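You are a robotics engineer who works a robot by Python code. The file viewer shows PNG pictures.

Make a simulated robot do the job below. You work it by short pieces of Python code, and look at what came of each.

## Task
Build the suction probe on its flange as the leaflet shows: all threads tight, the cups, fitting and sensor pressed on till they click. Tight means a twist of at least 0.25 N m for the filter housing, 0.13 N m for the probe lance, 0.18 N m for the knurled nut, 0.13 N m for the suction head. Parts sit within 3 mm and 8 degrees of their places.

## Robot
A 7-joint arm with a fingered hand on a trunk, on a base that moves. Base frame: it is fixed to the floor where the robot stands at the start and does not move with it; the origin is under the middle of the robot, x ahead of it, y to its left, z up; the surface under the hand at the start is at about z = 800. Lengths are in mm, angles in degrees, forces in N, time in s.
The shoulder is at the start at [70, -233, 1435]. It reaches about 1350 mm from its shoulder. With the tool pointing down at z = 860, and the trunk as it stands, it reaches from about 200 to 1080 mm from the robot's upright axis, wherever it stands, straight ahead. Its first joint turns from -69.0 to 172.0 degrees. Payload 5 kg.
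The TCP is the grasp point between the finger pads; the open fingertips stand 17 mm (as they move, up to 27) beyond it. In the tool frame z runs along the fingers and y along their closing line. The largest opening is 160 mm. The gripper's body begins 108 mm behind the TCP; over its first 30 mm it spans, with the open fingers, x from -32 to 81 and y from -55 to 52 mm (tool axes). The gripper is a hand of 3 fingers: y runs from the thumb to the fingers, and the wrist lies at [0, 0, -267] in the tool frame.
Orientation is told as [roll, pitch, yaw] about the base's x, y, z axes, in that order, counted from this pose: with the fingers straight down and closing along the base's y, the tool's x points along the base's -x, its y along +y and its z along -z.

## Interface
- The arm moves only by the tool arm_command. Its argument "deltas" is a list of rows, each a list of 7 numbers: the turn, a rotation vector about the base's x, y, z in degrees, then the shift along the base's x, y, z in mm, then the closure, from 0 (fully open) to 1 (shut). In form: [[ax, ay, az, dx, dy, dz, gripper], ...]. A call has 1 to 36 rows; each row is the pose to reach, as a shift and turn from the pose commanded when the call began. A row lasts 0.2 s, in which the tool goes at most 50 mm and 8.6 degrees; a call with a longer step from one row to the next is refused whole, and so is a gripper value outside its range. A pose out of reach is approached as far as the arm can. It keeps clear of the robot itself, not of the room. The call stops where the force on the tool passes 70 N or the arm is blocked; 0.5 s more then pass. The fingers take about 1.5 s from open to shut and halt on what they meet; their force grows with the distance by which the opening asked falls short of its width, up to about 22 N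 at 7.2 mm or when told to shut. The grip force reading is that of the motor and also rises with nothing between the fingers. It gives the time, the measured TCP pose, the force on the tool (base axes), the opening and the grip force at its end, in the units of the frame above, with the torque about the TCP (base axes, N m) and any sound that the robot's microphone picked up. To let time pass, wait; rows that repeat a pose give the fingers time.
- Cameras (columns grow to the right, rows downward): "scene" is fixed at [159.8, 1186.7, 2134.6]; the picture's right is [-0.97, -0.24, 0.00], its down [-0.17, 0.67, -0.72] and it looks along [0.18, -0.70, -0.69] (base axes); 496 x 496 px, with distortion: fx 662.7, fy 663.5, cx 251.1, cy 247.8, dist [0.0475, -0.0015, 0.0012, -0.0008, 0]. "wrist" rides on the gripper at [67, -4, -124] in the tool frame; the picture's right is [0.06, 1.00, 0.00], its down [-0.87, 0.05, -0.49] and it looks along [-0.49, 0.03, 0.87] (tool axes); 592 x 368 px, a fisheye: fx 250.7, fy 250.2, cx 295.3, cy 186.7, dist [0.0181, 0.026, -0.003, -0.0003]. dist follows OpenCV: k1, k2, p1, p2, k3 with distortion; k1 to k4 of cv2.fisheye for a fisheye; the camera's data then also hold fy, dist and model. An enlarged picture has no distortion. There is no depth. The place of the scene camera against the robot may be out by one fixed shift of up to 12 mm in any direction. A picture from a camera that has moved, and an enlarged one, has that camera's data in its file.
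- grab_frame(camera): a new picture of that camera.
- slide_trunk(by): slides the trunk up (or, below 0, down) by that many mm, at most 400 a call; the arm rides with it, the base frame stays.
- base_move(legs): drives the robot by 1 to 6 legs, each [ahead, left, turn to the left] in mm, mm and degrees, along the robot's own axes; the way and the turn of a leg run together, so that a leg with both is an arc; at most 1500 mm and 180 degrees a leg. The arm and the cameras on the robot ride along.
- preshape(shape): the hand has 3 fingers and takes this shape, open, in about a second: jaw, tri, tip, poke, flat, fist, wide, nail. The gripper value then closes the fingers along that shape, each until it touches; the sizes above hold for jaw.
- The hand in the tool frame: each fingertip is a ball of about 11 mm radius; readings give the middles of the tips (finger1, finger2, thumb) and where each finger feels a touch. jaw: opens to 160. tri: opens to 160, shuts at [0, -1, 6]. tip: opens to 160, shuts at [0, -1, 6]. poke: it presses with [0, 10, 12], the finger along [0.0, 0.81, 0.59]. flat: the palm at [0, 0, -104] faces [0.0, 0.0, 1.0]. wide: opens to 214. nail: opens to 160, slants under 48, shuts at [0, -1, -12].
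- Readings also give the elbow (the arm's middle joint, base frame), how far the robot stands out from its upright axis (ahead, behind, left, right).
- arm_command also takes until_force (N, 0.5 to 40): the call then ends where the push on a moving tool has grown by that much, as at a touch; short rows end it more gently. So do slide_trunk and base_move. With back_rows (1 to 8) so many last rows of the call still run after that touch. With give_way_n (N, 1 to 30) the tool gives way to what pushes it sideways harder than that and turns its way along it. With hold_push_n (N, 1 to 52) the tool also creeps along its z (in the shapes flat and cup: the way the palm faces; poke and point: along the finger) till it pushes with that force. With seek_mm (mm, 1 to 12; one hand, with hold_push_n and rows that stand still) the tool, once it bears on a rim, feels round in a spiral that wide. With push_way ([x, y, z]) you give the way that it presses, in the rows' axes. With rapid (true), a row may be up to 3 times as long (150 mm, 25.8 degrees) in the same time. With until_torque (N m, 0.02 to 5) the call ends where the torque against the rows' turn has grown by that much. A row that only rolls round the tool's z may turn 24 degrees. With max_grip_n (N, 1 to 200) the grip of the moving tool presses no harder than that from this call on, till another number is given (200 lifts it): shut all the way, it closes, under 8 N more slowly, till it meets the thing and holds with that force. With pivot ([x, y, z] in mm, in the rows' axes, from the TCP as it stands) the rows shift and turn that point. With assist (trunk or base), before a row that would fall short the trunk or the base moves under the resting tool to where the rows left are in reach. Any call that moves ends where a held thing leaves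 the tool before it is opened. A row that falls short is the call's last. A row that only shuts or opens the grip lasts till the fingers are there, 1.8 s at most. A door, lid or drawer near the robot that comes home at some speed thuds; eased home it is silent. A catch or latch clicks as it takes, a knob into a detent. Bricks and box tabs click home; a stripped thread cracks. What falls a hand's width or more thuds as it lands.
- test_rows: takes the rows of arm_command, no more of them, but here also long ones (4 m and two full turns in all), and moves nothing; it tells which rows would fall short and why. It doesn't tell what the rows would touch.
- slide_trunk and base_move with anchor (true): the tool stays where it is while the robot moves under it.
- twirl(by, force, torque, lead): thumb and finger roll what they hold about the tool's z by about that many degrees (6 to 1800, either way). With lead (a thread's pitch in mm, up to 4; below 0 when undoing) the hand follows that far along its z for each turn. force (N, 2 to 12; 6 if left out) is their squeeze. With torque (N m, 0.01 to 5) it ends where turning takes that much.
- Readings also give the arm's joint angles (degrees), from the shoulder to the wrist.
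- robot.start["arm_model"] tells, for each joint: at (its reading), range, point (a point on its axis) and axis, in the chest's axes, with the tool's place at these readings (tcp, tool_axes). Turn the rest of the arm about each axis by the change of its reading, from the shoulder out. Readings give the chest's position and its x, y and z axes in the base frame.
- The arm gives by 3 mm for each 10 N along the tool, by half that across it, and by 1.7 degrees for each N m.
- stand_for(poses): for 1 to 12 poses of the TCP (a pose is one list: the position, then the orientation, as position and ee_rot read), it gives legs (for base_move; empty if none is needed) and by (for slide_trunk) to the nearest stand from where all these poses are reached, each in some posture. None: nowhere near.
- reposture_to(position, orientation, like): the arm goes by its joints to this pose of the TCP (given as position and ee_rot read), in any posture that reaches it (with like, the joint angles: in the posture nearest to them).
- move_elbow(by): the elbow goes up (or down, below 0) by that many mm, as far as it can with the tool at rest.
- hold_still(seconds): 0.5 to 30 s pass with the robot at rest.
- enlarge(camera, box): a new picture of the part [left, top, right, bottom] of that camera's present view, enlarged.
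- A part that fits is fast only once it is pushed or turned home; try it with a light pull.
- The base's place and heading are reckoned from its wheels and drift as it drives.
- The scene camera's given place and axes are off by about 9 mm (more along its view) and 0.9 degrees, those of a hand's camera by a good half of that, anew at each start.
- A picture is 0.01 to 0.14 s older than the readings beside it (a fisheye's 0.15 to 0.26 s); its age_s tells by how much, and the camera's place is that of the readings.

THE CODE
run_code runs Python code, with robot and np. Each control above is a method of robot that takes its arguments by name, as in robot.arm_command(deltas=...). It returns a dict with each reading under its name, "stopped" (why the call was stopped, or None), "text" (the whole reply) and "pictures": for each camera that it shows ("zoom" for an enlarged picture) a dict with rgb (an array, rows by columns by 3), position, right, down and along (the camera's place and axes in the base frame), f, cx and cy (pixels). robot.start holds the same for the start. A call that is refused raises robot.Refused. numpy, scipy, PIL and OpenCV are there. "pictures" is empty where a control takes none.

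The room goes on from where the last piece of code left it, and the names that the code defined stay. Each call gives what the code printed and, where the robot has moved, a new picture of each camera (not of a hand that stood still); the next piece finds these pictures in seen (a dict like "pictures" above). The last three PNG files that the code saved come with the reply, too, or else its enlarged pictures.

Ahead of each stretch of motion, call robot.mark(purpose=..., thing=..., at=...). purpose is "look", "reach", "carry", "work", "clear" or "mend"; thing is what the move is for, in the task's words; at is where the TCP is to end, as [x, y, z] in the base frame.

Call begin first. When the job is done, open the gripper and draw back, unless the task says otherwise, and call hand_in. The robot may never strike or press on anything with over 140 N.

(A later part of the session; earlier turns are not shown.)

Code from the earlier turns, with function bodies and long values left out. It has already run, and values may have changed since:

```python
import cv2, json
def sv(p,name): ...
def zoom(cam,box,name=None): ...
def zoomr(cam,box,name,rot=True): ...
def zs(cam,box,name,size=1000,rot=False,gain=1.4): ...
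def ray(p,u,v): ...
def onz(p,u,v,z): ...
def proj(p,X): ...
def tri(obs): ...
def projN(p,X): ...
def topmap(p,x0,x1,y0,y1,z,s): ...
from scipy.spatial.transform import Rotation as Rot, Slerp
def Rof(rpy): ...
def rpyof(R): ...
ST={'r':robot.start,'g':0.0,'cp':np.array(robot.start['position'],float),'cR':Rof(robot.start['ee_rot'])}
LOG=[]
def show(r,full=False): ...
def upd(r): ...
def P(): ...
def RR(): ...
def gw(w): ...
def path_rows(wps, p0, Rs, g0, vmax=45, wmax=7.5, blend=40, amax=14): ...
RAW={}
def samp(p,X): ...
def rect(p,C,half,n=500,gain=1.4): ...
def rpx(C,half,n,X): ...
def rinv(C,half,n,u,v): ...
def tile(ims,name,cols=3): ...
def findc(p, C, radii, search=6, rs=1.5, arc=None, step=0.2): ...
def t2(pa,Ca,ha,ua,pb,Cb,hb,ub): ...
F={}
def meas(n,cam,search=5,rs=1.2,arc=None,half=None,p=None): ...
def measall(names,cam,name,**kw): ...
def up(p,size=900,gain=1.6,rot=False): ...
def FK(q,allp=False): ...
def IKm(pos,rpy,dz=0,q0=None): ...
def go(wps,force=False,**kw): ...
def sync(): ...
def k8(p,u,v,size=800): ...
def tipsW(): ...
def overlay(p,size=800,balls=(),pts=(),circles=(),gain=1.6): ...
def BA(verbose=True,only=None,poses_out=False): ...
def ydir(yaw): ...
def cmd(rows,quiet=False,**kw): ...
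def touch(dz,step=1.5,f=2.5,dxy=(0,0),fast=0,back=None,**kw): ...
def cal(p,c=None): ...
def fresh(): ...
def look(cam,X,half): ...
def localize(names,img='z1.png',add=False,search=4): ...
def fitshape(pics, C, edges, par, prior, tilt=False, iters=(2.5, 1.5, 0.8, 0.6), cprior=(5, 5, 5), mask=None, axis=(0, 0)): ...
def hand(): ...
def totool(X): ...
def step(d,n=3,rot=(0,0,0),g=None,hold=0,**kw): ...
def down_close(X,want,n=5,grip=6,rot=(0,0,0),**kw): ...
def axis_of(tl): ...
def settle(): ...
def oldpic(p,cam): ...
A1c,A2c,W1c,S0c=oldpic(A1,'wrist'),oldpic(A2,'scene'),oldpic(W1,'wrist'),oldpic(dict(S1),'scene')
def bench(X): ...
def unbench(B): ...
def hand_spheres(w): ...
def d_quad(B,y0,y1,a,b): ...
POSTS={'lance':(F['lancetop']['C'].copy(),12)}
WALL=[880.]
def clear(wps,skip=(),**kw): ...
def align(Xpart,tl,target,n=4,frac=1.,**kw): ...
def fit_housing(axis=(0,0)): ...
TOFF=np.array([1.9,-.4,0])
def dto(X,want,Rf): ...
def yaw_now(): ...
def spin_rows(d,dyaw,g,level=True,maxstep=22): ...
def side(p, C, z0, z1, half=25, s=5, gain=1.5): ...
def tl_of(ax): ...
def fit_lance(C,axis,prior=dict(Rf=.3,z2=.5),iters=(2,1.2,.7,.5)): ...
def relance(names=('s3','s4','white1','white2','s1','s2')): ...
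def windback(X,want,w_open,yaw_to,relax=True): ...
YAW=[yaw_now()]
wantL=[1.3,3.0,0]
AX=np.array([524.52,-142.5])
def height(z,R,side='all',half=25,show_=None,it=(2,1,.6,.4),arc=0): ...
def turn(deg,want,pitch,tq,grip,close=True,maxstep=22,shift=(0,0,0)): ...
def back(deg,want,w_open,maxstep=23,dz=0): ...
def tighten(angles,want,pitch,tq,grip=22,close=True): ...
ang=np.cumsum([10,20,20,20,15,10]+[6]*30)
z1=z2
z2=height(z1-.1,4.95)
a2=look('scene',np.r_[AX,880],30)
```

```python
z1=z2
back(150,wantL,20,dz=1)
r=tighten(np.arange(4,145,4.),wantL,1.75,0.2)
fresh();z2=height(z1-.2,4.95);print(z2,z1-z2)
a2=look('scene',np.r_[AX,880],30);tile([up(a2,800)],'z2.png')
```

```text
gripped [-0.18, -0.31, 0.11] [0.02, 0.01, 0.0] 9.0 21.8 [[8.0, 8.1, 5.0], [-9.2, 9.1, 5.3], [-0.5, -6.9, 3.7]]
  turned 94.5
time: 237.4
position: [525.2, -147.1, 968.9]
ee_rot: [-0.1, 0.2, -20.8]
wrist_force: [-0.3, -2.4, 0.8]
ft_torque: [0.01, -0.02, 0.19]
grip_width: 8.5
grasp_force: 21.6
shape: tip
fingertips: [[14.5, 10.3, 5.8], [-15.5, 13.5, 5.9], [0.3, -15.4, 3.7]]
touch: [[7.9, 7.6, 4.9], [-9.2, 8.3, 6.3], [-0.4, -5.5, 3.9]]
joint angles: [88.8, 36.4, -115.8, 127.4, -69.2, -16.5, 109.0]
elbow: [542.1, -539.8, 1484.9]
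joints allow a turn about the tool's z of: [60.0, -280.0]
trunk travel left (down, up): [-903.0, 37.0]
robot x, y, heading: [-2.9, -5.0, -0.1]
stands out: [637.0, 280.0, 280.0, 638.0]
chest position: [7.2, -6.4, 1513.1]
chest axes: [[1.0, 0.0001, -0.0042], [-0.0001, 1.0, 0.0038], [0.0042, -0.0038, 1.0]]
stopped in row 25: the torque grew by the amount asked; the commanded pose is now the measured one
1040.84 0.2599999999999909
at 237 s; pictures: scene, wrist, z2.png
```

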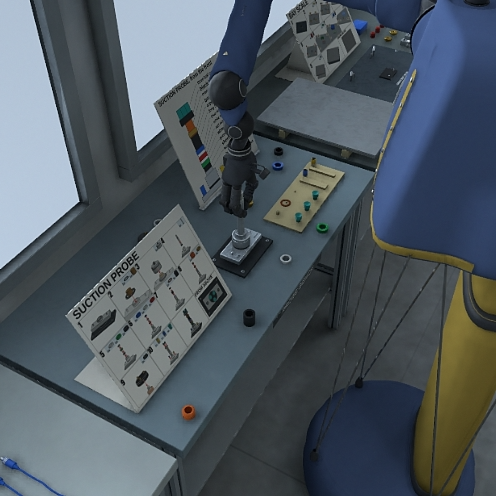

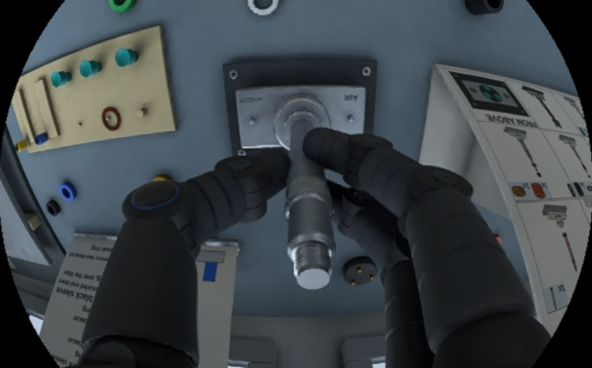

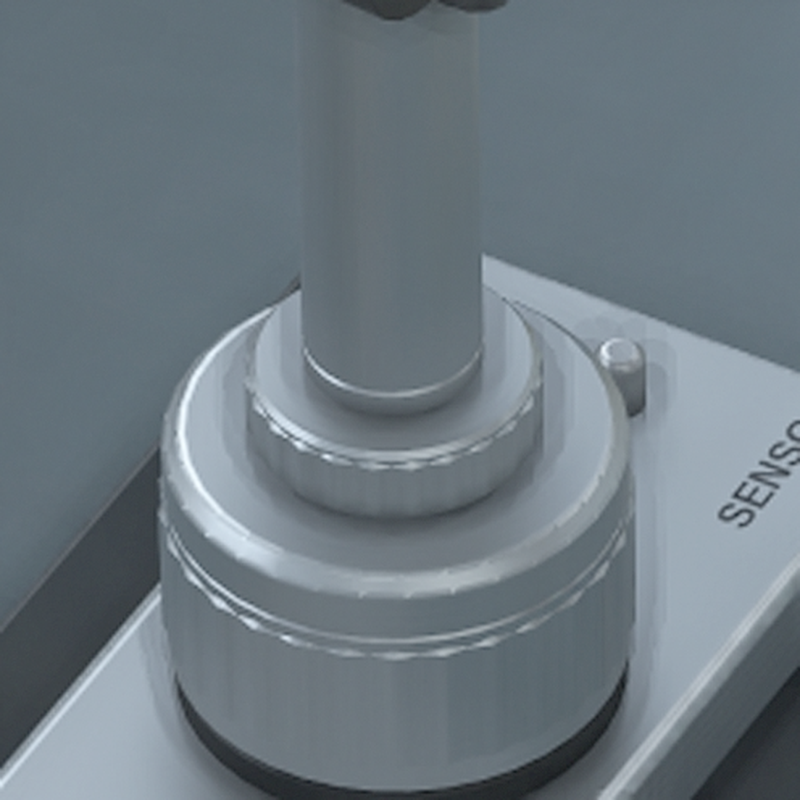

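```python
LT=1040.85;POSTS.clear();POSTS['lance']=(np.r_[AX,LT],10.)
RINGV=[(lambda d:d['Ro'],lambda d:0,'far',85),(lambda d:d['Ro'],lambda d:-d['h'],'near',85),(lambda d:d['Ri'],lambda d:0,'near',70),(lambda d:d['Ro'],lambda d:(-d['h']+1,-1),'line')]
Sc=cal(RAW['scene']);vs=[];PART={}
for n,C,Ro,h in[('short',onz(Sc,278.5,150.5,815),15.9,14),('blue',F['blue']['C'],17.9,12),('green',F['green']['C'],17.9,12),('white1',F['white1']['C'],15.9,8),('nut',F['nut']['C'],18,13),('long',F['long']['C'],15.9,35),('gaiter',onz(Sc,188,408.5,825),15,22)]:
    a=look('scene',C,35)
    c,_,d,v=fitshape([a],C,RINGV,dict(Ro=Ro,Ri=10.7,h=h),dict(Ro=.7,Ri=1,h=3),cprior=(5,5,.05),iters=(3,2,1,.6));print(n,c[2]-d['h']);PART[n]=dict(C=c,**d);vs.append(cv2.resize(v[0],(400,400),interpolation=cv2.INTER_AREA))
tile(vs,'z1.png',4)
```

```text
fit C [ 521.97 -645.61  815.  ] tilt [-0. -0.] {'Ro': 15.82, 'Ri': 10.51, 'h': 12.93} med 0.05 n 172
short 802.070493528228
fit C [ 507.24 -565.05  813.71] tilt [0. 0.] {'Ro': 17.47, 'Ri': 10.96, 'h': 12.69} med 0.07 n 172
blue 801.0187111581726
fit C [ 312.69 -295.93  813.71] tilt [-0.  0.] {'Ro': 17.64, 'Ri': 10.67, 'h': 11.87} med 0.08 n 172
green 801.8405222022761
fit C [ 393.46 -143.74  809.68] tilt [-0. -0.] {'Ro': 15.84, 'Ri': 10.62, 'h': 6.91} med 0.04 n 172
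white1 802.7700917829561
fit C [ 561.42 -353.69  814.99] tilt [ 0. -0.] {'Ro': 18.5, 'Ri': 11.36, 'h': 11.04} med 0.11 n 148
nut 803.9454963861432
fit C [439.86 102.93 837.18] tilt [-0.  0.] {'Ro': 15.84, 'Ri': 10.51, 'h': 34.67} med 0.03 n 172
long 802.5104672896047
fit C [509.17 403.4  825.  ] tilt [0. 0.] {'Ro': 14.84, 'Ri': 9.01, 'h': 19.39} med 0.02 n 151
gaiter 805.609726733596
at 237 s; pictures: z1.png
```

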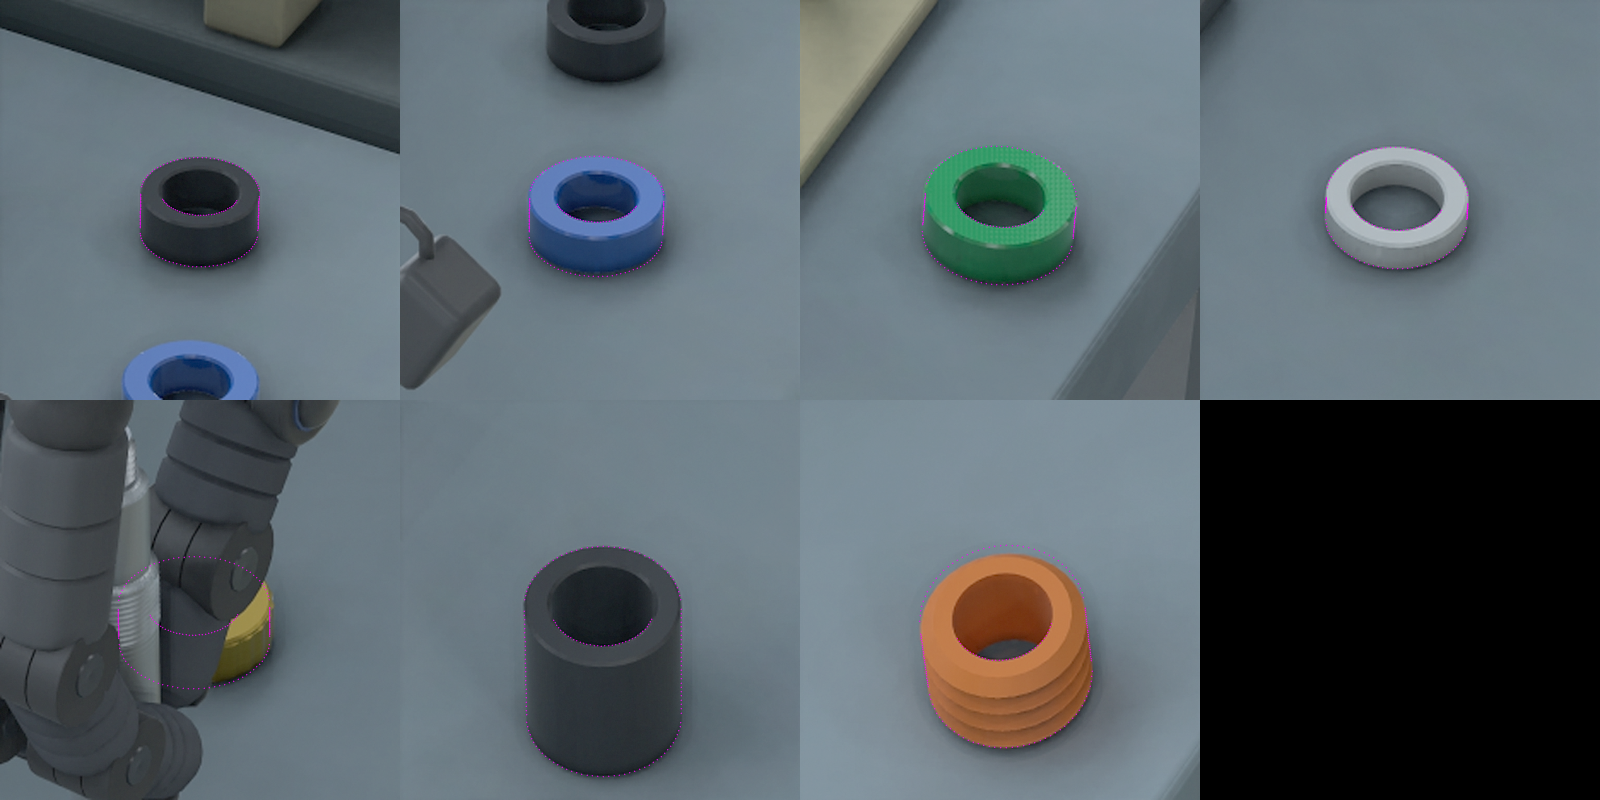

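```python
a=look('scene',unbench([700,-520,820]),120);tile([up(a,900)],'z1.png')
X,e=tri([k8(W1c,999-807,999-503,1000),(S0c,256.5,118.5)]);print('plate corner',bench(X),e)
X,e=tri([k8(W1c,999-811,999-555,1000),(S0c,281,130.5)]);print('block',bench(X),e)
for z in(840,850,860): print(z,bench(onz(S0c,256.5,118.5,z)),bench(onz(S0c,375,155,z)))
print(bench(PART['short']['C']))
```

```text
plate corner [ 794.78 -541.2   867.48] [array([-0.4,  0.3]), array([0.1, 0.3])]
block [ 707.39 -553.75  830.29] [array([-4.4,  0.6]), array([-0.7,  2.5])]
840 [ 816.58 -579.94  840.  ] [ 367.81 -578.33  840.  ]
850 [ 809.09 -566.44  850.  ] [ 363.77 -564.84  850.  ]
860 [ 801.6  -552.93  860.  ] [ 359.72 -551.35  860.  ]
[ 676.36 -481.46  815.  ]
at 237 s; pictures: z1.png
```

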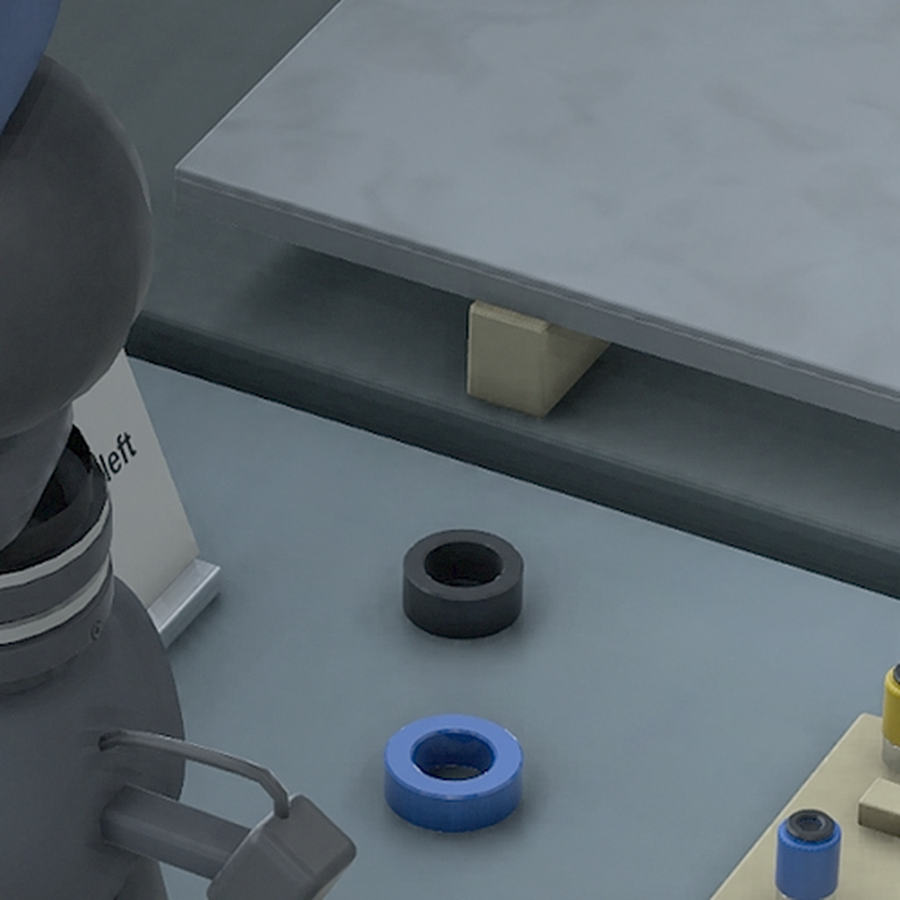

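```python
def d_box(B,lo,hi): return np.linalg.norm(np.maximum(np.maximum(np.array(lo)-B,B-np.array(hi)),0))
def clear(wps,skip=(),**kw):
    rows,_,_,_=path_rows(wps,ST['cp'],ST['cR'],ST['g'],vmax=12,blend=kw.get('blend',40),amax=12);best={}
    for r_ in rows:
        p=ST['cp']+r_[3:6];R=Rot.from_rotvec(r_[:3],degrees=True).as_matrix()@ST['cR']
        for s in hand_spheres(max(160*(1-r_[6]),kw.get('w',0))):
            X=p+R@s[:3];B_=bench(X)
            D=dict(L1=d_quad(B_,160,585,(480,802),(632,1067)),L1s=d_quad(B_,244,500,(666,802),(620,1040)),L2=d_quad(B_,-452,-98,(730,802),(872,1150)),wall=WALL[0]-B_[0],plate=d_box(B_,[300,-900,800],[800,-538,868]),flange=d_box(B_,[512,-66,800],[575,74,850]),tray=d_box(B_,[445,-460,800],[545,-180,848]))
            for n,(T,rr) in POSTS.items(): D[n]=np.hypot(max(np.hypot(*(X-T)[:2])-rr,0),max(X[2]-T[2],0))
            for n,v in D.items():
                if n not in skip and(n not in best or v-s[3]<best[n]): best[n]=round(v-s[3])
    print('clearance',best);return min(best.values())
def reading_for(X,want,yaw):
    # reading at which my tool point `want` lies on the map point X
    return np.array(X)-Rof([0,0,yaw])@(np.array(want,float)-TOFF)+np.array([1.4,-1.0,-.4])
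TAB=802.1
robot.mark(purpose='clear',thing='probe lance',at=list(P()+[60,-20,0]))
r=cmd([[0,0,0,0,0,0,gw(44)]],max_grip_n=8,quiet=True)
C=PART['short']['C'];T=reading_for([C[0],C[1],C[2]],[.3,1.5,38],65);p=P();ux=RR()[:,0]
wp=[(p-ux*70,None,None),(unbench([640,-200,960]),[0,0,20],None),(T+[0,0,70],[0,0,65],gw(42)),(T,[0,0,65],gw(42))]
clear(wp,blend=50);go(wp,test=True,blend=50)
```

```text
clearance {'L1': 88, 'L1s': 174, 'L2': 34, 'wall': 160, 'plate': 32, 'flange': 100, 'tray': 77, 'lance': 7}
18 every row is in reach
fingertips at the last pose, as now bent (base frame): [[488.0, -648.0, 847.0], [501.0, -621.0, 847.0], [555.0, -663.0, 849.0]]
at 239 s; pictures: scene, wrist
```

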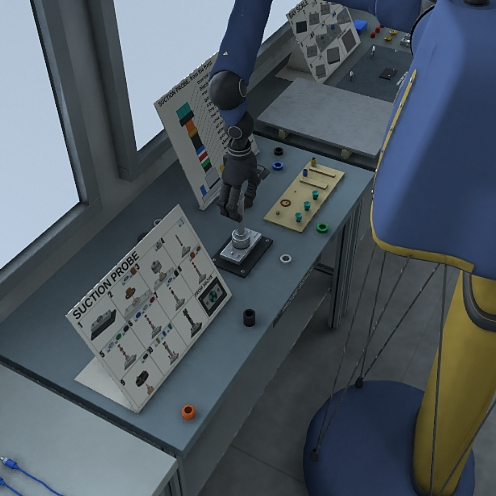

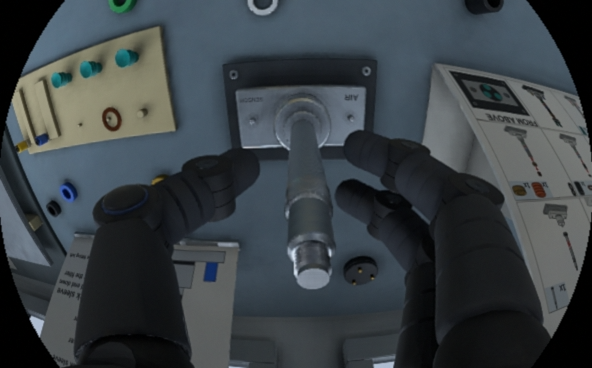

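```python
robot.mark(purpose='reach',thing='short black sleeve',at=[T[0],T[1],821])
wp[0]=(p-ux*88,None,None);clear(wp,blend=45)
r=go(wp,blend=45,hold=2);print(r['joint angles'],r['elbow'])
def fit_ring_wrist(C,Ro,h,Ri=10.5,zs=.3,scene=False,tilt=False,axis=(0,0),it=(3,2,1,.6,.4),img='z2.png',edges=None):
    pics=[look('wrist',np.array(C)-[0,0,h/2],Ro*1.7+h*.3)]+([look('scene',np.array(C)-[0,0,h/2],35)] if scene else [])
    c,tl,d,v=fitshape(pics,C,edges or RINGV,dict(Ro=Ro,Ri=Ri,h=h),dict(Ro=.04,Ri=.15,h=.3),cprior=(5,5,zs),iters=it,tilt=tilt,axis=axis)
    if img: tile([cv2.resize(x,(600,600),interpolation=cv2.INTER_AREA) for x in v],img)
    print('in tool',totool(c));return c,tl
fresh();c,_=fit_ring_wrist([C[0],C[1],TAB+13.45],15.85,12.9,zs=2)
```

```text
clearance {'L1': 88, 'L1s': 174, 'L2': 34, 'wall': 160, 'plate': 32, 'flange': 101, 'tray': 77, 'lance': 7}
{'time': 243.1, 'position': [521.9, -649.6, 852.3], 'ee_rot': [0.1, -0.2, 65.1], 'wrist_force': [1.5, -0.2, -0.5], 'ft_torque': [0.0, -0.01, 0.0], 'grip_width': 40.9, 'grasp_force': 0.0, 'fingertips': [[15.1, 32.1, 6.0], [-14.2, 32.0, 6.3], [-0.2, -33.2, 4.8]], 'stopped': None}
  extra {'mean force': [0.31, -0.34, 0.12], "joints allow a turn about the tool's z of": [220.0, -130.0]}
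  err [-2.51 -0.73 -0.3 ]
[87.5, 78.7, -125.8, 102.6, -52.4, -8.5, -43.8] [210.8, -776.1, 1477.4]
fit C [ 522.38 -647.49  815.68] tilt [0. 0.] {'Ro': 15.85, 'Ri': 10.55, 'h': 12.93} med 0.03 n 168
in tool [-1.58  0.18 37.23]
at 243 s; pictures: scene, wrist, z2.png
```

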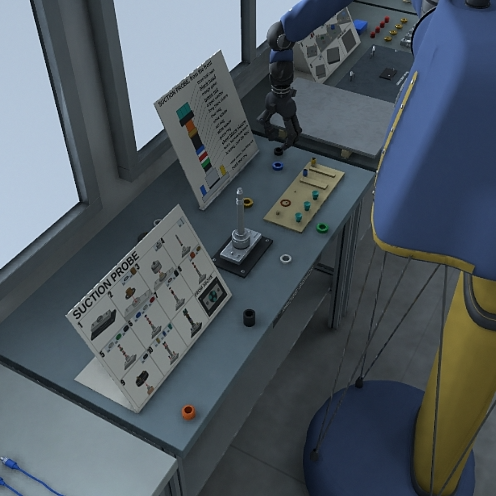

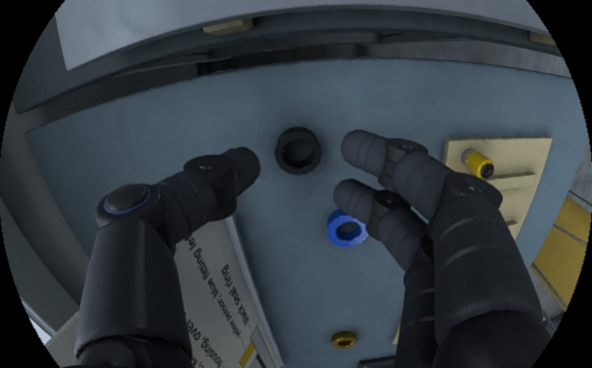

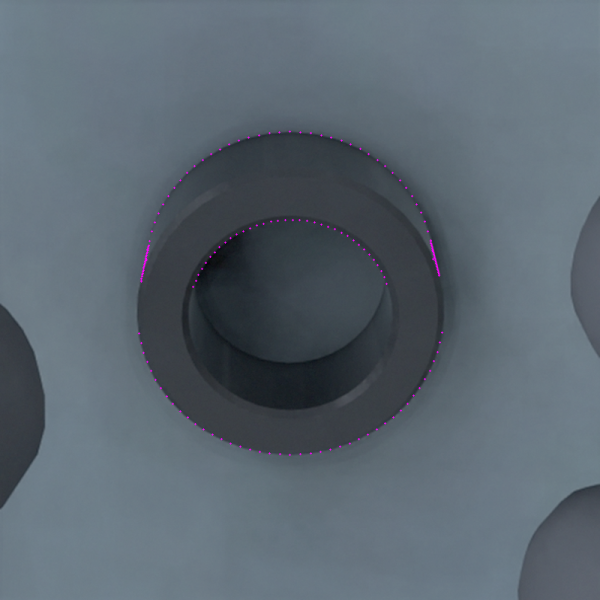

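```python
def pick_low(c,htop,grip=7,want=(.6,1.2),surf_gap=19.0,lift=True):
    # c: centre of the top edge, htop above the surface
    t,R=hand();d=np.array(c)-(t+R@np.array([want[0],want[1],surf_gap-htop]));D=-d[2]
    rv=Rot.from_matrix(Rof([0,0,yaw_now()])@RR().T).as_rotvec(degrees=True)
    zs_=list(np.linspace(0,D-4,int(np.ceil((D-4)/5))+1)[1:]);n1=len(zs_);zs_+=list(np.arange(D-2.6,D+3.5,1.2))
    rows=[[*(rv*min(1,(i+1)/(n1*.6))),d[0]*min(1,(i+1)/(n1*.6)),d[1]*min(1,(i+1)/(n1*.6)),-z,ST['g']] for i,z in enumerate(zs_)]
    r=cmd(rows,until_force=2,quiet=True);print('down',round(D,1),r['position'],r['wrist_force'],r.get('touch'),r['stopped'])
    r=cmd([[0,0,0,0,0,.2,1.],[0,0,0,0,0,.2,1.],[0,0,0,0,0,.2,1.]],max_grip_n=grip,quiet=True);print('closed',r['grip_width'],r['grasp_force'],r.get('touch'),r['wrist_force'])
    return r
r=pick_low(c,13.45)
```

```text
down 31.7 [526.4, -645.9, 820.5] [0.3, -0.4, 0.1] None stopped in row 12: the force on the tool changed by as much as was asked; the commanded pose now lies on the row's line, as far along as the tool got
closed 20.4 7.3 [[9.9, 14.4, 5.6], [-9.9, 14.1, 7.3], [0.0, -12.5, 4.9]] [0.7, 0.4, 0.4]
at 248 s; pictures: scene, wrist
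```

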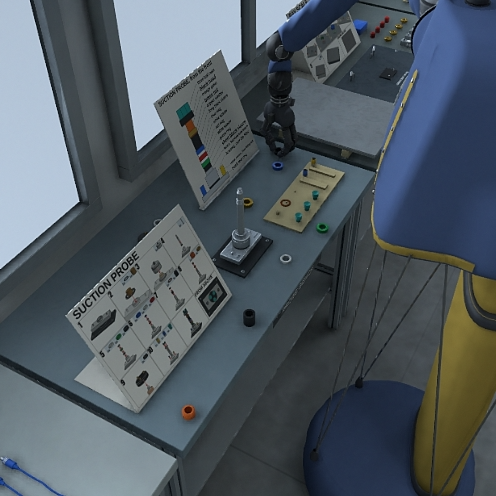

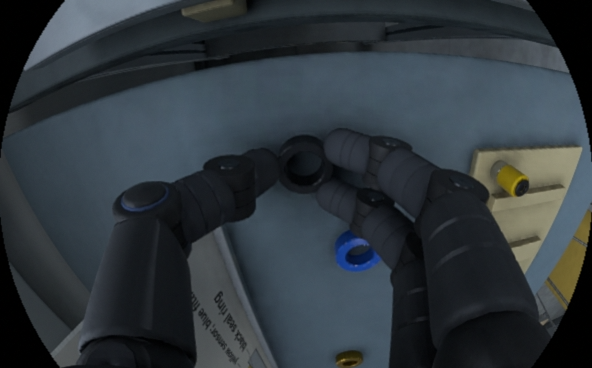

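```python
def carry_to_lance(pre,rT,h,yaw,name,gap=5,vmax=42):
    T=reading_for(np.r_[AX,LT+gap+h],rT,yaw)
    robot.mark(purpose='carry',thing=name,at=[float(x) for x in T]);sync()
    wp=pre+[(T+[0,0,22],[0,0,yaw],None),(T,[0,0,yaw],None)]
    clear(wp,w=ST['r']['grip_width'],blend=60)
    r=go(wp,blend=60,hold=1,vmax=vmax,quiet=True);print(r['position'],r['grip_width'],r['grasp_force'],r.get('touch'),r['stopped'])
    settle()
FIX=['s3','s4','s1','s2','white1','white2']
def ring_in_hand(rT,Ro,h,Ri=10.5,axis=(0,0),edges=None,it=(2.5,1.5,1,.6,.4)):
    localize(FIX,img=None);t,R=hand()
    c,tl=fit_ring_wrist(t+R@np.array(rT,float),Ro,h,Ri,zs=4,scene=True,tilt=True,axis=axis,edges=edges,it=it)
    mid=c-axis_of(tl)*h/2;bot=c-axis_of(tl)*(h+.55);print('bottom',bot,'off axis',AX-bot[:2]);return c,tl,bot
p=P()
carry_to_lance([(p+[0,0,75],None,None),([520,-300,1075],[0,0,68],None)],[.5,2.5,5],13.45,70,'short black sleeve')
c,tl,bot=ring_in_hand([.5,2.5,5],15.85,12.9)
```

```text
clearance {'L1': 154, 'L1s': 233, 'L2': 31, 'wall': 168, 'plate': 34, 'flange': 196, 'tray': 77, 'lance': 8}
[528.5, -146.9, 1063.1] 20.4 6.9 [[10.2, 15.0, 5.9], [-10.1, 14.2, 5.5], [0.7, -12.3, 4.8]] None
loc [ 2.36  1.76  2.32 -0.06  0.06 -0.  ] true tcp [ 526.9  -143.91 1062.  ] -read [-1.6   3.39 -1.1 ] {'s3': (-0.0, 0.0), 's4': (-0.1, -0.2), 's1': (0.2, 0.1), 'white1': (0.1, -0.2), 'white2': (-0.1, -0.0)}
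fit C [ 523.71 -145.89 1059.32] tilt [-1.19 -0.4 ] {'Ro': 15.86, 'Ri': 10.6, 'h': 12.87} med 0.06 n 264
in tool [2.62 3.21 4.45]
bottom [ 523.81 -146.17 1045.87] off axis [0.71 3.67]
at 253 s; pictures: scene, wrist, z2.png
```

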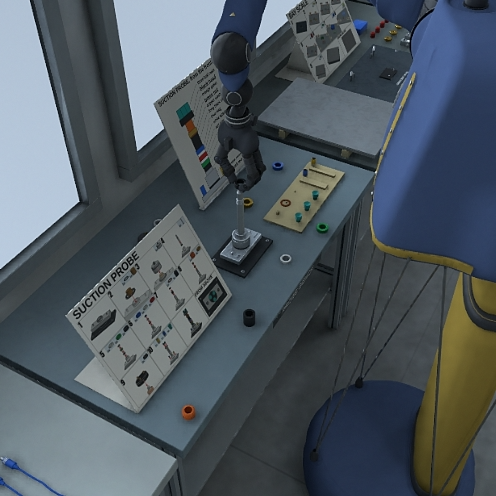

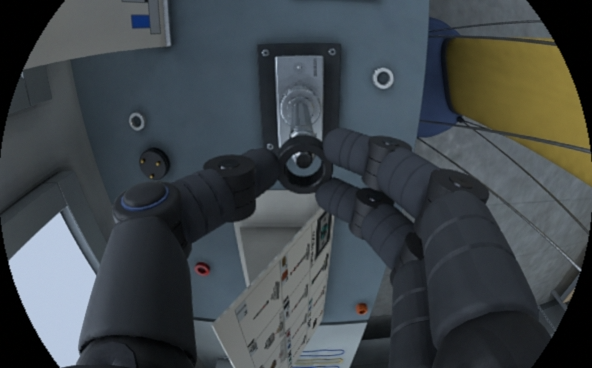

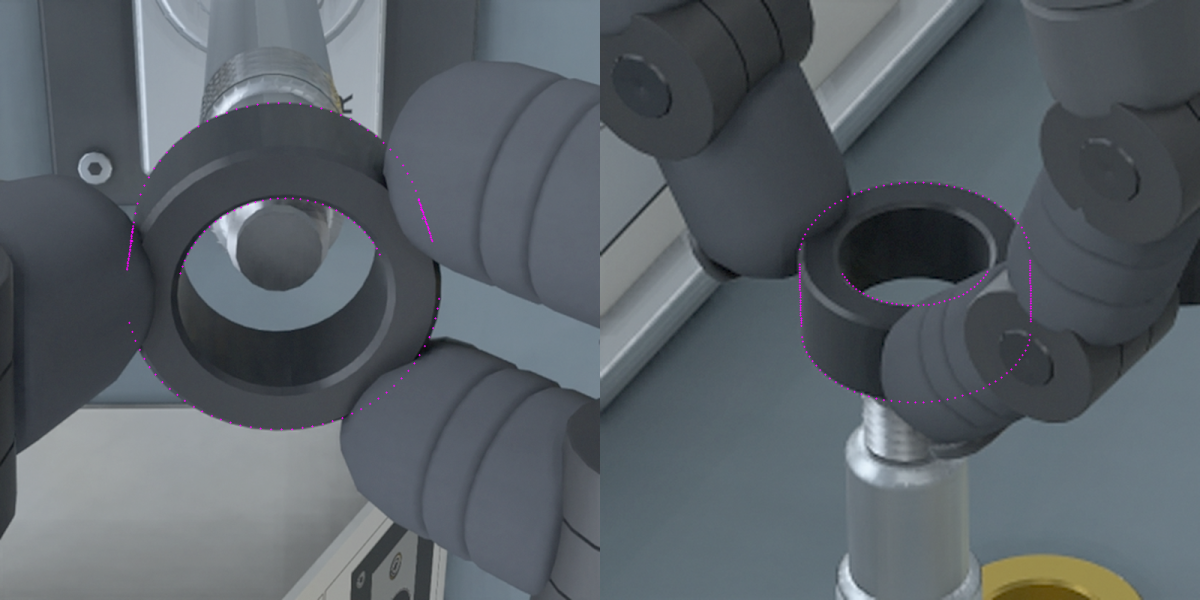

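```python
def slide_on(c,tl,bot,seat,f=5,frac=.7,zmin_tcp=LT-97):
    t,R=hand();rv=-np.array([tl[0],tl[1],0.])*frac;dR=Rot.from_rotvec(rv,degrees=True).as_matrix()
    mid=(c+bot)/2*0+bot;d=np.r_[AX,bot[2]]-(t+dR@(mid-t))
    D=min(bot[2]-seat+3,t[2]-zmin_tcp);zc=bot[2]-(LT-34.5);zs_=[];z=0
    while z<D-.01:
        if len(zs_)<2 and bot[2]>LT-8: s=2.5
        elif zc-6<z<zc+3: s=2.2
        elif bot[2]-z-seat<6: s=1.5
        else: s=5
        z=min(D,z+s);zs_.append(z)
    k=lambda i:min(1,(i+1)/2.)
    rows=[[*(rv*k(i)),d[0]*k(i),d[1]*k(i),d[2]-z,1.] for i,z in enumerate(zs_)]
    print('rows',len(rows),'D',round(D,1),'d',d)
    r=cmd(rows,until_force=f,quiet=True);print(r['position'],'F',r['wrist_force'],r['grip_width'],r.get('touch'),r['stopped']);return r
rT=totool(c)
r=slide_on(c,tl,bot,887.5)
fresh();t,R=hand();a2=look('scene',t,70);b2=look('wrist',t,50);tile([up(a2,700),up(b2,700)],'z2.png')
```

```text
rows 28 D 119.9 d [0.8  3.41 0.  ]
[528.5, -145.4, 944.2] F [1.3, -0.6, -0.1] 19.7 [[11.3, 15.0, 6.2], [-10.2, 13.1, 6.0], [-0.2, -13.5, 5.0]] None
at 258 s; pictures: scene, wrist, z2.png
```

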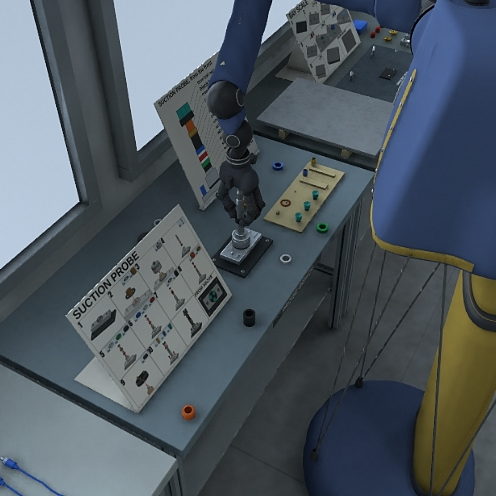

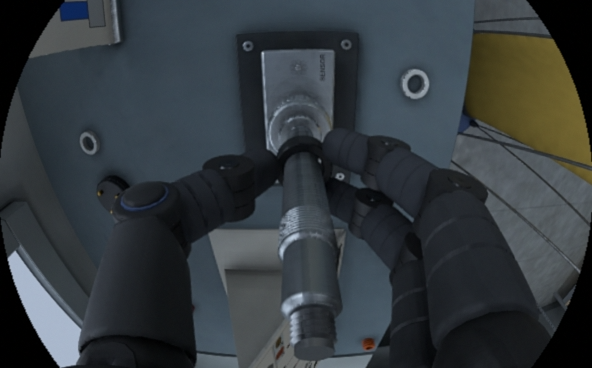

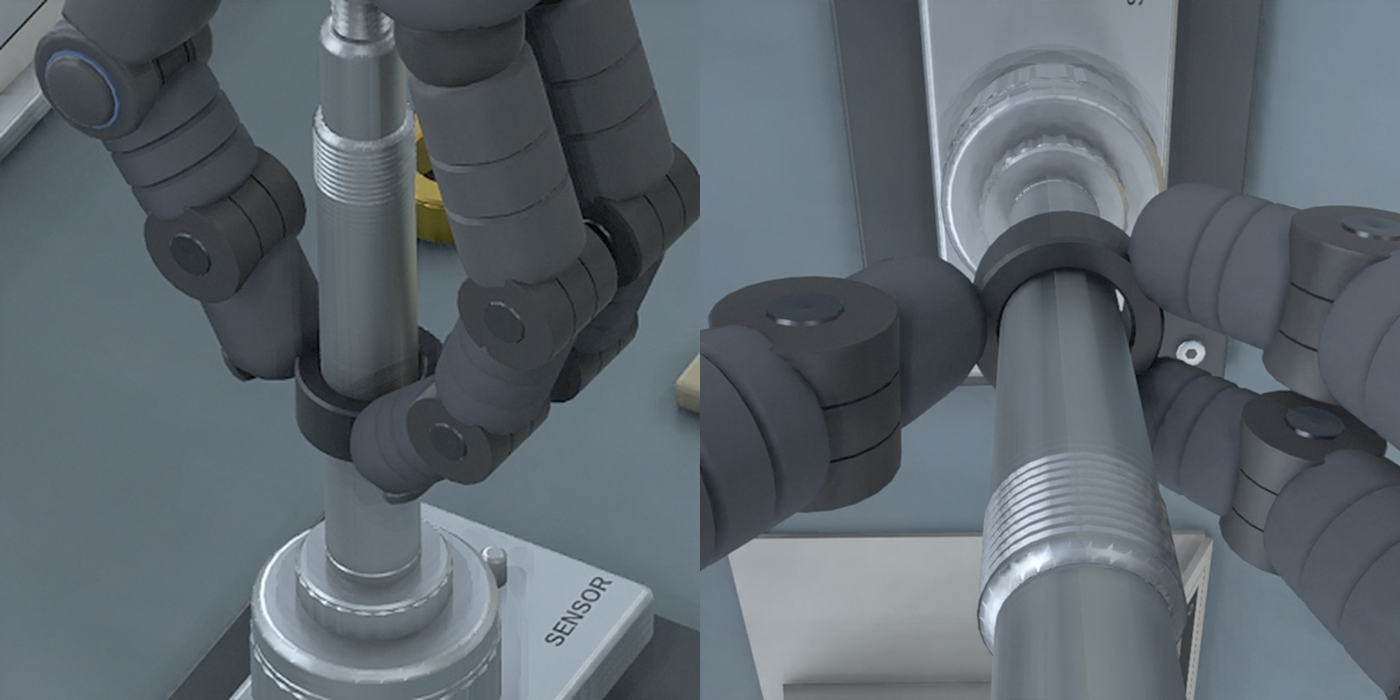

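```python
def release_and_go(name,nxt,wps,w_open=46,side=1,rise=14,out=80,blend=45):
    robot.mark(purpose='clear',thing=name,at=[float(x) for x in P()+RR()[:,0]*side*out+[0,0,rise]])
    r=cmd([[0,0,0,0,0,0,gw(w_open)]],quiet=True);p=P();ux=RR()[:,0]*side;ux[2]=0
    wp=[(p+ux*12+[0,0,rise],None,None),(p+ux*out+[0,0,rise+2],None,None)]+wps
    robot.mark(purpose='reach',thing=nxt,at=[float(x) for x in wps[-1][0]])
    clear(wp,blend=blend)
    r=go(wp,blend=blend,hold=2,quiet=True);print(r['position'],r['ee_rot'],r['joint angles'],r['stopped'],r['trunk travel left (down, up)']);fresh();return r
def stack_view(name='z1.png',z0=870,z1=1075):
    a=look('scene',np.r_[AX,(z0+z1)/2],(z1-z0)*.42);tile([side(a,np.r_[AX,0],z0-25,z1,half=40,s=4)],name)
C=F['green']['C'];T=reading_for(C,[1,1.5,38],28)
wps=[(T+[25,10,50],[0,0,30],gw(46)),(T,[0,0,28],gw(46))]
p=P();ux=RR()[:,0]
go([(p+ux*12+[0,0,14],None,gw(46)),(p+ux*80+[0,0,16],None,None)]+wps,test=True,blend=45)
```

```text
11 every row is in reach
fingertips at the last pose, as now bent (base frame): [[291.0, -285.0, 844.0], [318.0, -272.0, 843.0], [325.0, -316.0, 845.0]]
at 258 s; pictures: scene, wrist
```

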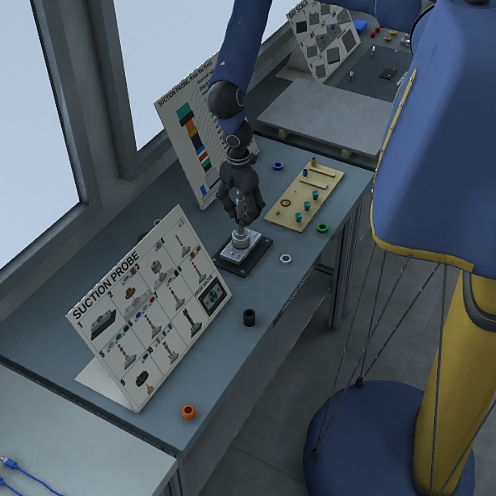

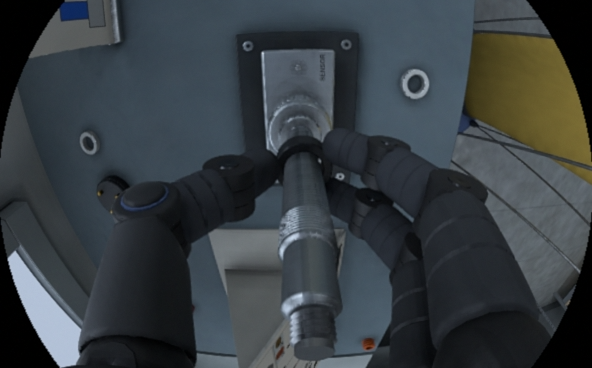

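```python
r=release_and_go('short black sleeve','green ring',wps)
print([l for l in LOG[-2]['text'].split('\n') if 'sound' in l or 'heard' in l])
stack_view()
c,_=fit_ring_wrist([C[0],C[1],TAB+11.45],17.9,10.9,zs=2)
```

```text
clearance {'L1': 142, 'L1s': 227, 'L2': 181, 'wall': 290, 'plate': 276, 'flange': 85, 'tray': 18, 'lance': 8}
[312.8, -296.2, 848.5] [-0.2, 0.2, 28.2] [70.4, 57.6, -125.0, 137.0, -57.8, -43.7, 41.9] None [-900.0, 40.0]
[]
fit C [ 311.59 -297.08  812.23] tilt [ 0. -0.] {'Ro': 17.89, 'Ri': 10.55, 'h': 10.82} med 0.04 n 172
in tool [ 1.57  0.45 35.97]
at 263 s; pictures: scene, wrist, z1.png, z2.png
```

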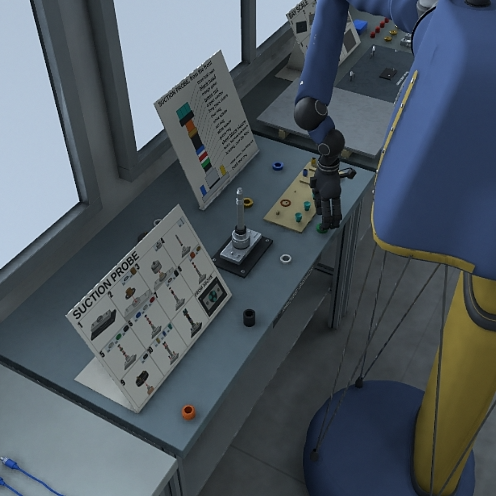

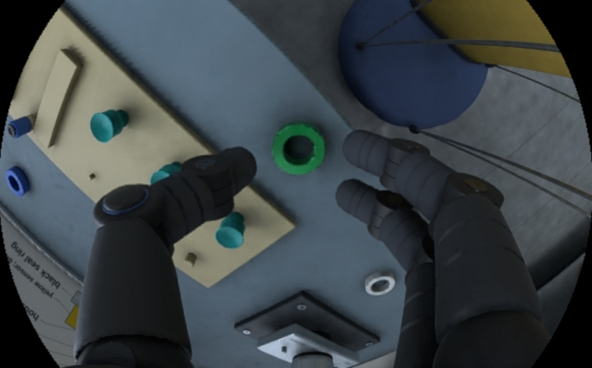

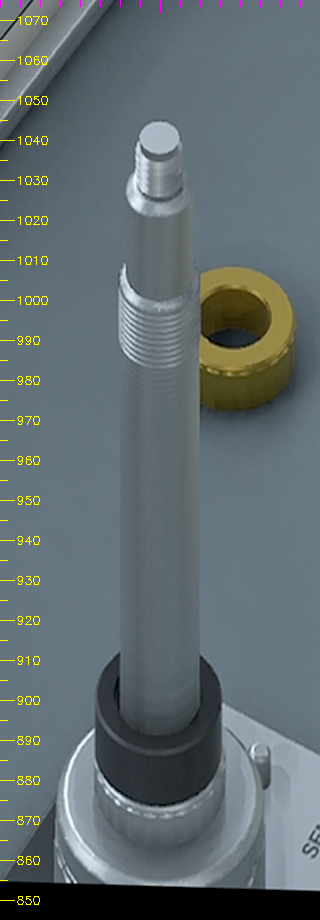

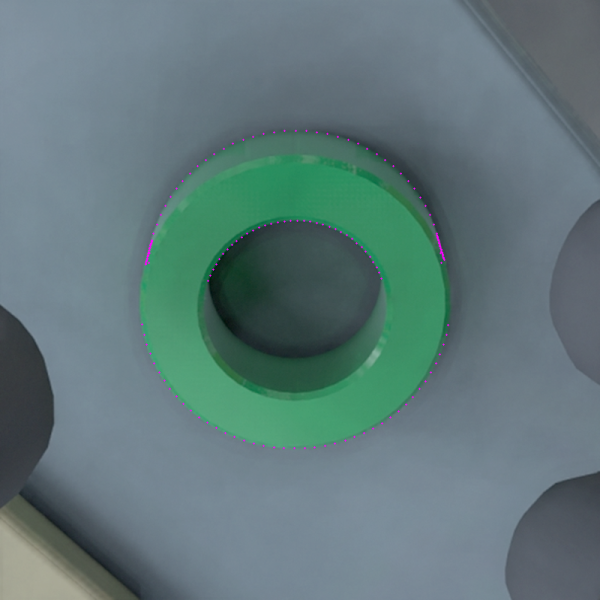

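```python
r=pick_low(c,11.45,want=(1.4,2.0))
assert r['grip_width']>20 and all(x is not None for x in r['touch'])
p=P()
carry_to_lance([(p+[12,3,65],None,None),([440,-270,985],[0,0,50],None),([490,-225,1085],[0,0,66],None)],[2,2.5,7],11.45,70,'green ring')
c,tl,bot=ring_in_hand([2,2.5,7],17.9,10.85)
```

```text
down 28.4 [314.0, -297.9, 819.5] [0.5, 0.5, 0.6] [None, [-14.8, 31.6, 19.3], [1.3, -38.7, 19.0]] stopped in row 11: the force on the tool changed by as much as was asked; the commanded pose now lies on the row's line, as far along as the tool got
closed 26.3 5.9 [[8.7, 16.9, 7.4], [-11.2, 17.0, 6.5], [2.1, -15.4, 5.8]] [0.0, -0.5, -0.6]
clearance {'L1': 152, 'L1s': 232, 'L2': 240, 'wall': 298, 'plate': 276, 'flange': 121, 'tray': 17, 'lance': 10}
[528.1, -143.5, 1064.9] 24.7 4.9 [[8.7, 16.5, 6.3], [-10.7, 16.1, 7.1], [1.9, -14.4, 6.8]] None
loc [ 2.49  2.14  2.01 -0.06  0.04  0.03] true tcp [ 527.48 -140.01 1064.27] -read [-1.62  3.59 -0.63] {'s3': (0.0, -0.0), 's4': (-0.1, -0.2), 's1': (0.2, 0.2), 'white1': (0.1, -0.2), 'white2': (-0.1, 0.1)}
fit C [ 525.06 -141.1  1057.79] tilt [ 0.12 -0.13] {'Ro': 17.9, 'Ri': 10.61, 'h': 10.75} med 0.06 n 267
in tool [0.97 2.71 6.96]
bottom [ 525.09 -141.08 1046.39] off axis [-0.57 -1.42]
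at 271 s; pictures: scene, wrist, z2.png
```

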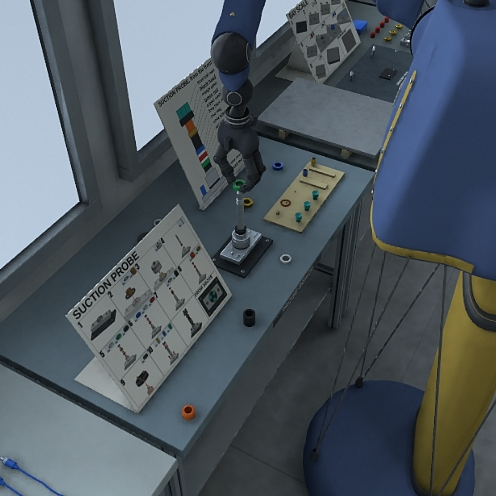

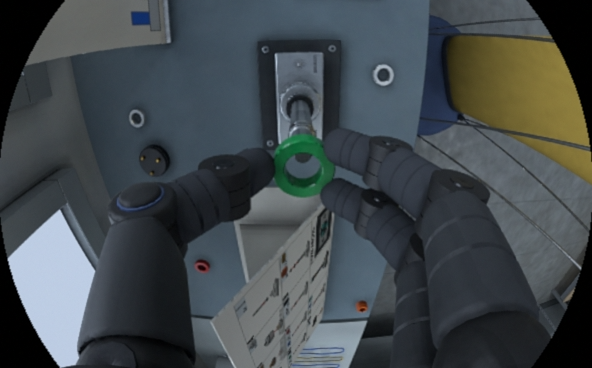

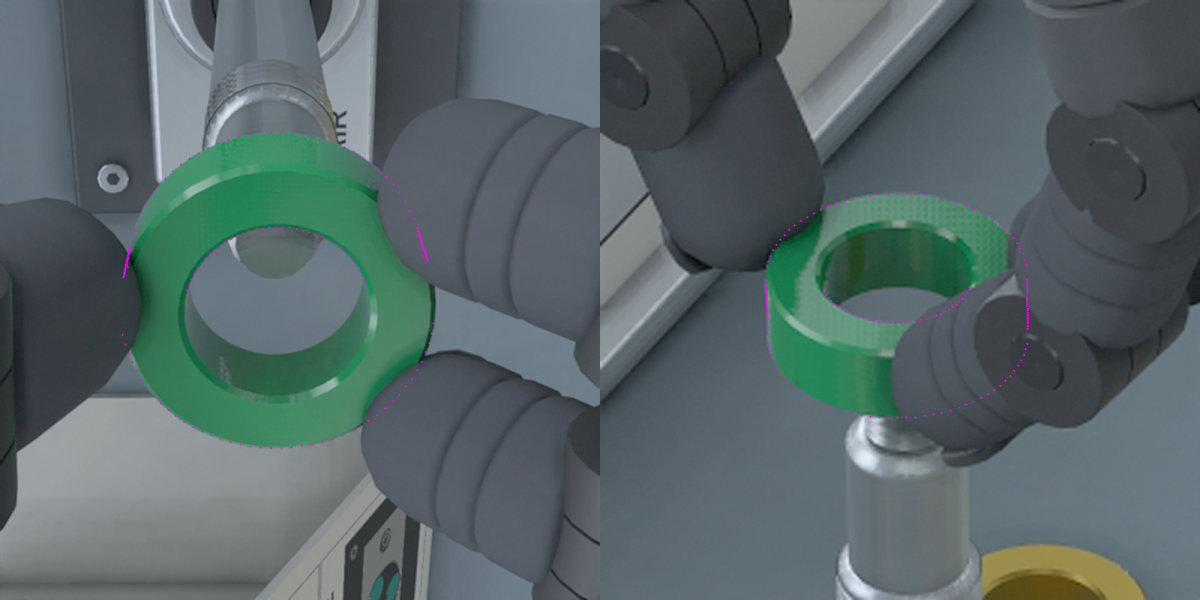

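```python
r=slide_on(c,tl,bot,901.5)
assert not r['stopped'] and all(x is not None for x in r['touch'])
C=F['white1']['C'];T=reading_for(C,[1,1.5,38],35)
r=release_and_go('green ring','white spacer',[(T+[15,-25,55],[0,0,40],gw(42)),(T,[0,0,35],gw(42))],w_open=48,out=75)
stack_view()
c,_=fit_ring_wrist([C[0],C[1],TAB+7.45],15.85,6.9,zs=2)
```

```text
rows 28 D 120.9 d [-0.54 -1.4  -0.  ]
[528.6, -146.0, 942.9] F [0.3, 0.2, 0.7] 24.8 [[9.1, 15.2, 6.2], [-11.0, 16.7, 7.4], [0.5, -15.3, 6.9]] None
clearance {'L1': 142, 'L1s': 225, 'L2': 180, 'wall': 289, 'plate': 427, 'flange': 41, 'tray': 99, 'lance': 9}
[395.7, -146.8, 848.7] [-0.3, 0.2, 35.2] [78.6, 32.1, -126.1, 131.3, -62.6, -34.4, 58.8] None [-892.0, 48.0]
fit C [ 391.76 -145.33  809.65] tilt [-0.  0.] {'Ro': 15.85, 'Ri': 10.5, 'h': 6.74} med 0.02 n 172
in tool [ 1.07  2.08 39.27]
at 280 s; pictures: scene, wrist, z1.png, z2.png
```

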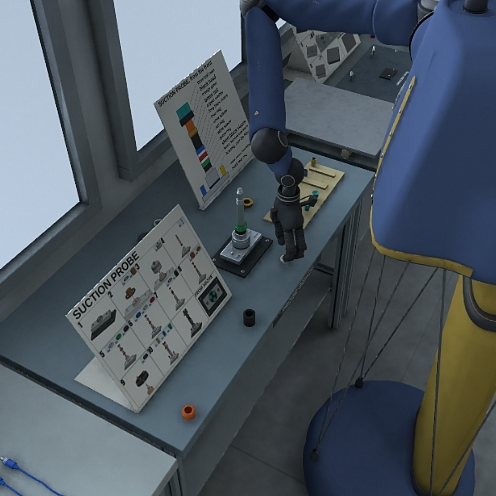

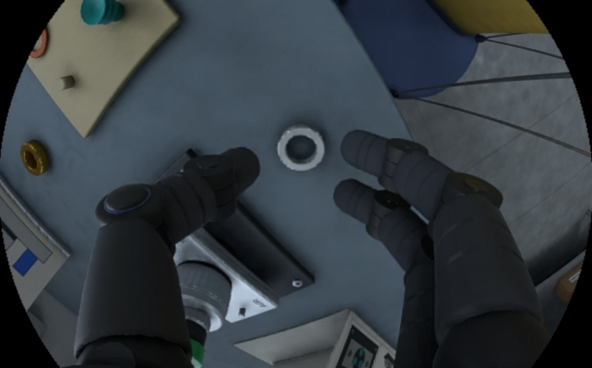

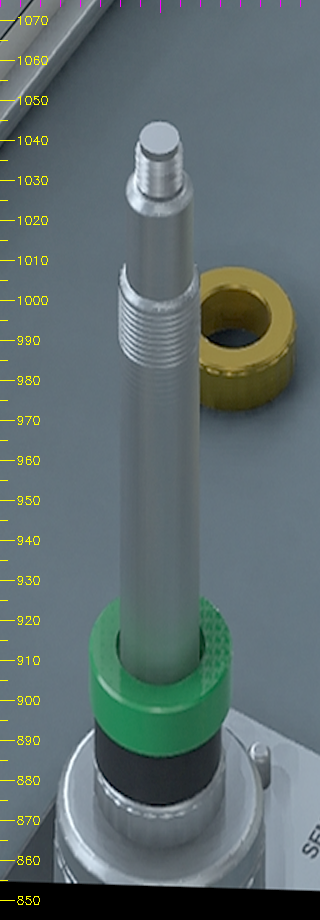

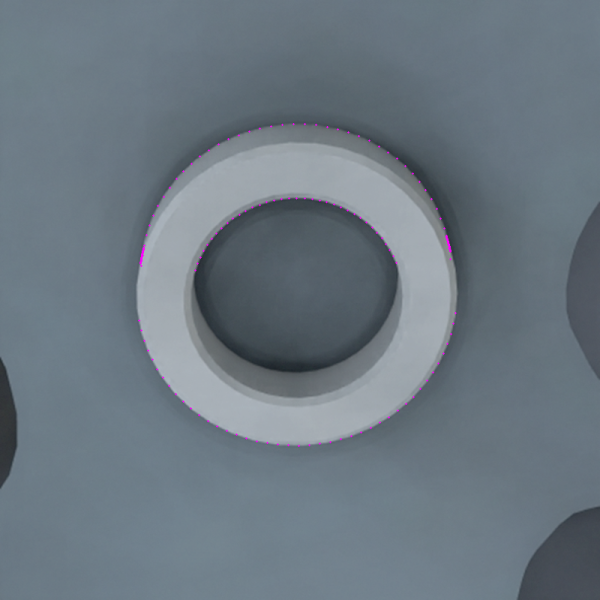

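```python
r=pick_low(c,7.45,want=(1.2,2.2),grip=5)
robot.mark(purpose='carry',thing='white spacer',at=[528,-146,1064])
r=cmd([[0,0,0,0,0,3,1],[0,0,0,0,0,9,1],[0,0,0,0,0,18,1],[0,0,0,0,0,25,1],[0,0,0,0,0,25,1]])
fresh();t,R=hand();c,tl=fit_ring_wrist(t+R@[1.2,2.2,11.5],15.85,6.8,zs=3,tilt=True)
```

```text
down 27.7 [396.2, -144.8, 818.7] [-0.7, 0.5, 0.8] [None, None, [7.0, -36.9, 19.4]] stopped in row 10: the force on the tool changed by as much as was asked; the commanded pose now lies on the row's line, as far along as the tool got
closed 15.1 5.2 [[12.5, 14.2, 12.6], [-9.5, 13.5, 12.6], [1.2, -16.0, 14.3]] [0.5, 0.1, 2.4]
{'time': 285.0, 'position': [394.9, -147.0, 829.2], 'ee_rot': [0.2, -0.4, 35.1], 'wrist_force': [0.0, 0.3, -0.2], 'ft_torque': [-0.02, -0.01, 0.0], 'grip_width': 4.2, 'grasp_force': 0.0, 'fingertips': [[14.7, 13.7, 6.0], [-14.6, 11.9, 5.7], [0.0, -12.5, 4.9]], 'stopped': 'stopped in row 4: the held thing left the tool; the commanded pose is now the measured one'}
  extra {"joints allow a turn about the tool's z of": [120.0, -230.0], 'stopped in row 4': 'the held thing left the tool; the commanded pose is now the measured one'}
fit C [ 394.67 -143.08  818.95] tilt [2.28 0.06] {'Ro': 15.85, 'Ri': 10.51, 'h': 6.84} med 0.05 n 66
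in tool [-1.55  3.38 11.08]
at 285 s; pictures: scene, wrist, z2.png
```

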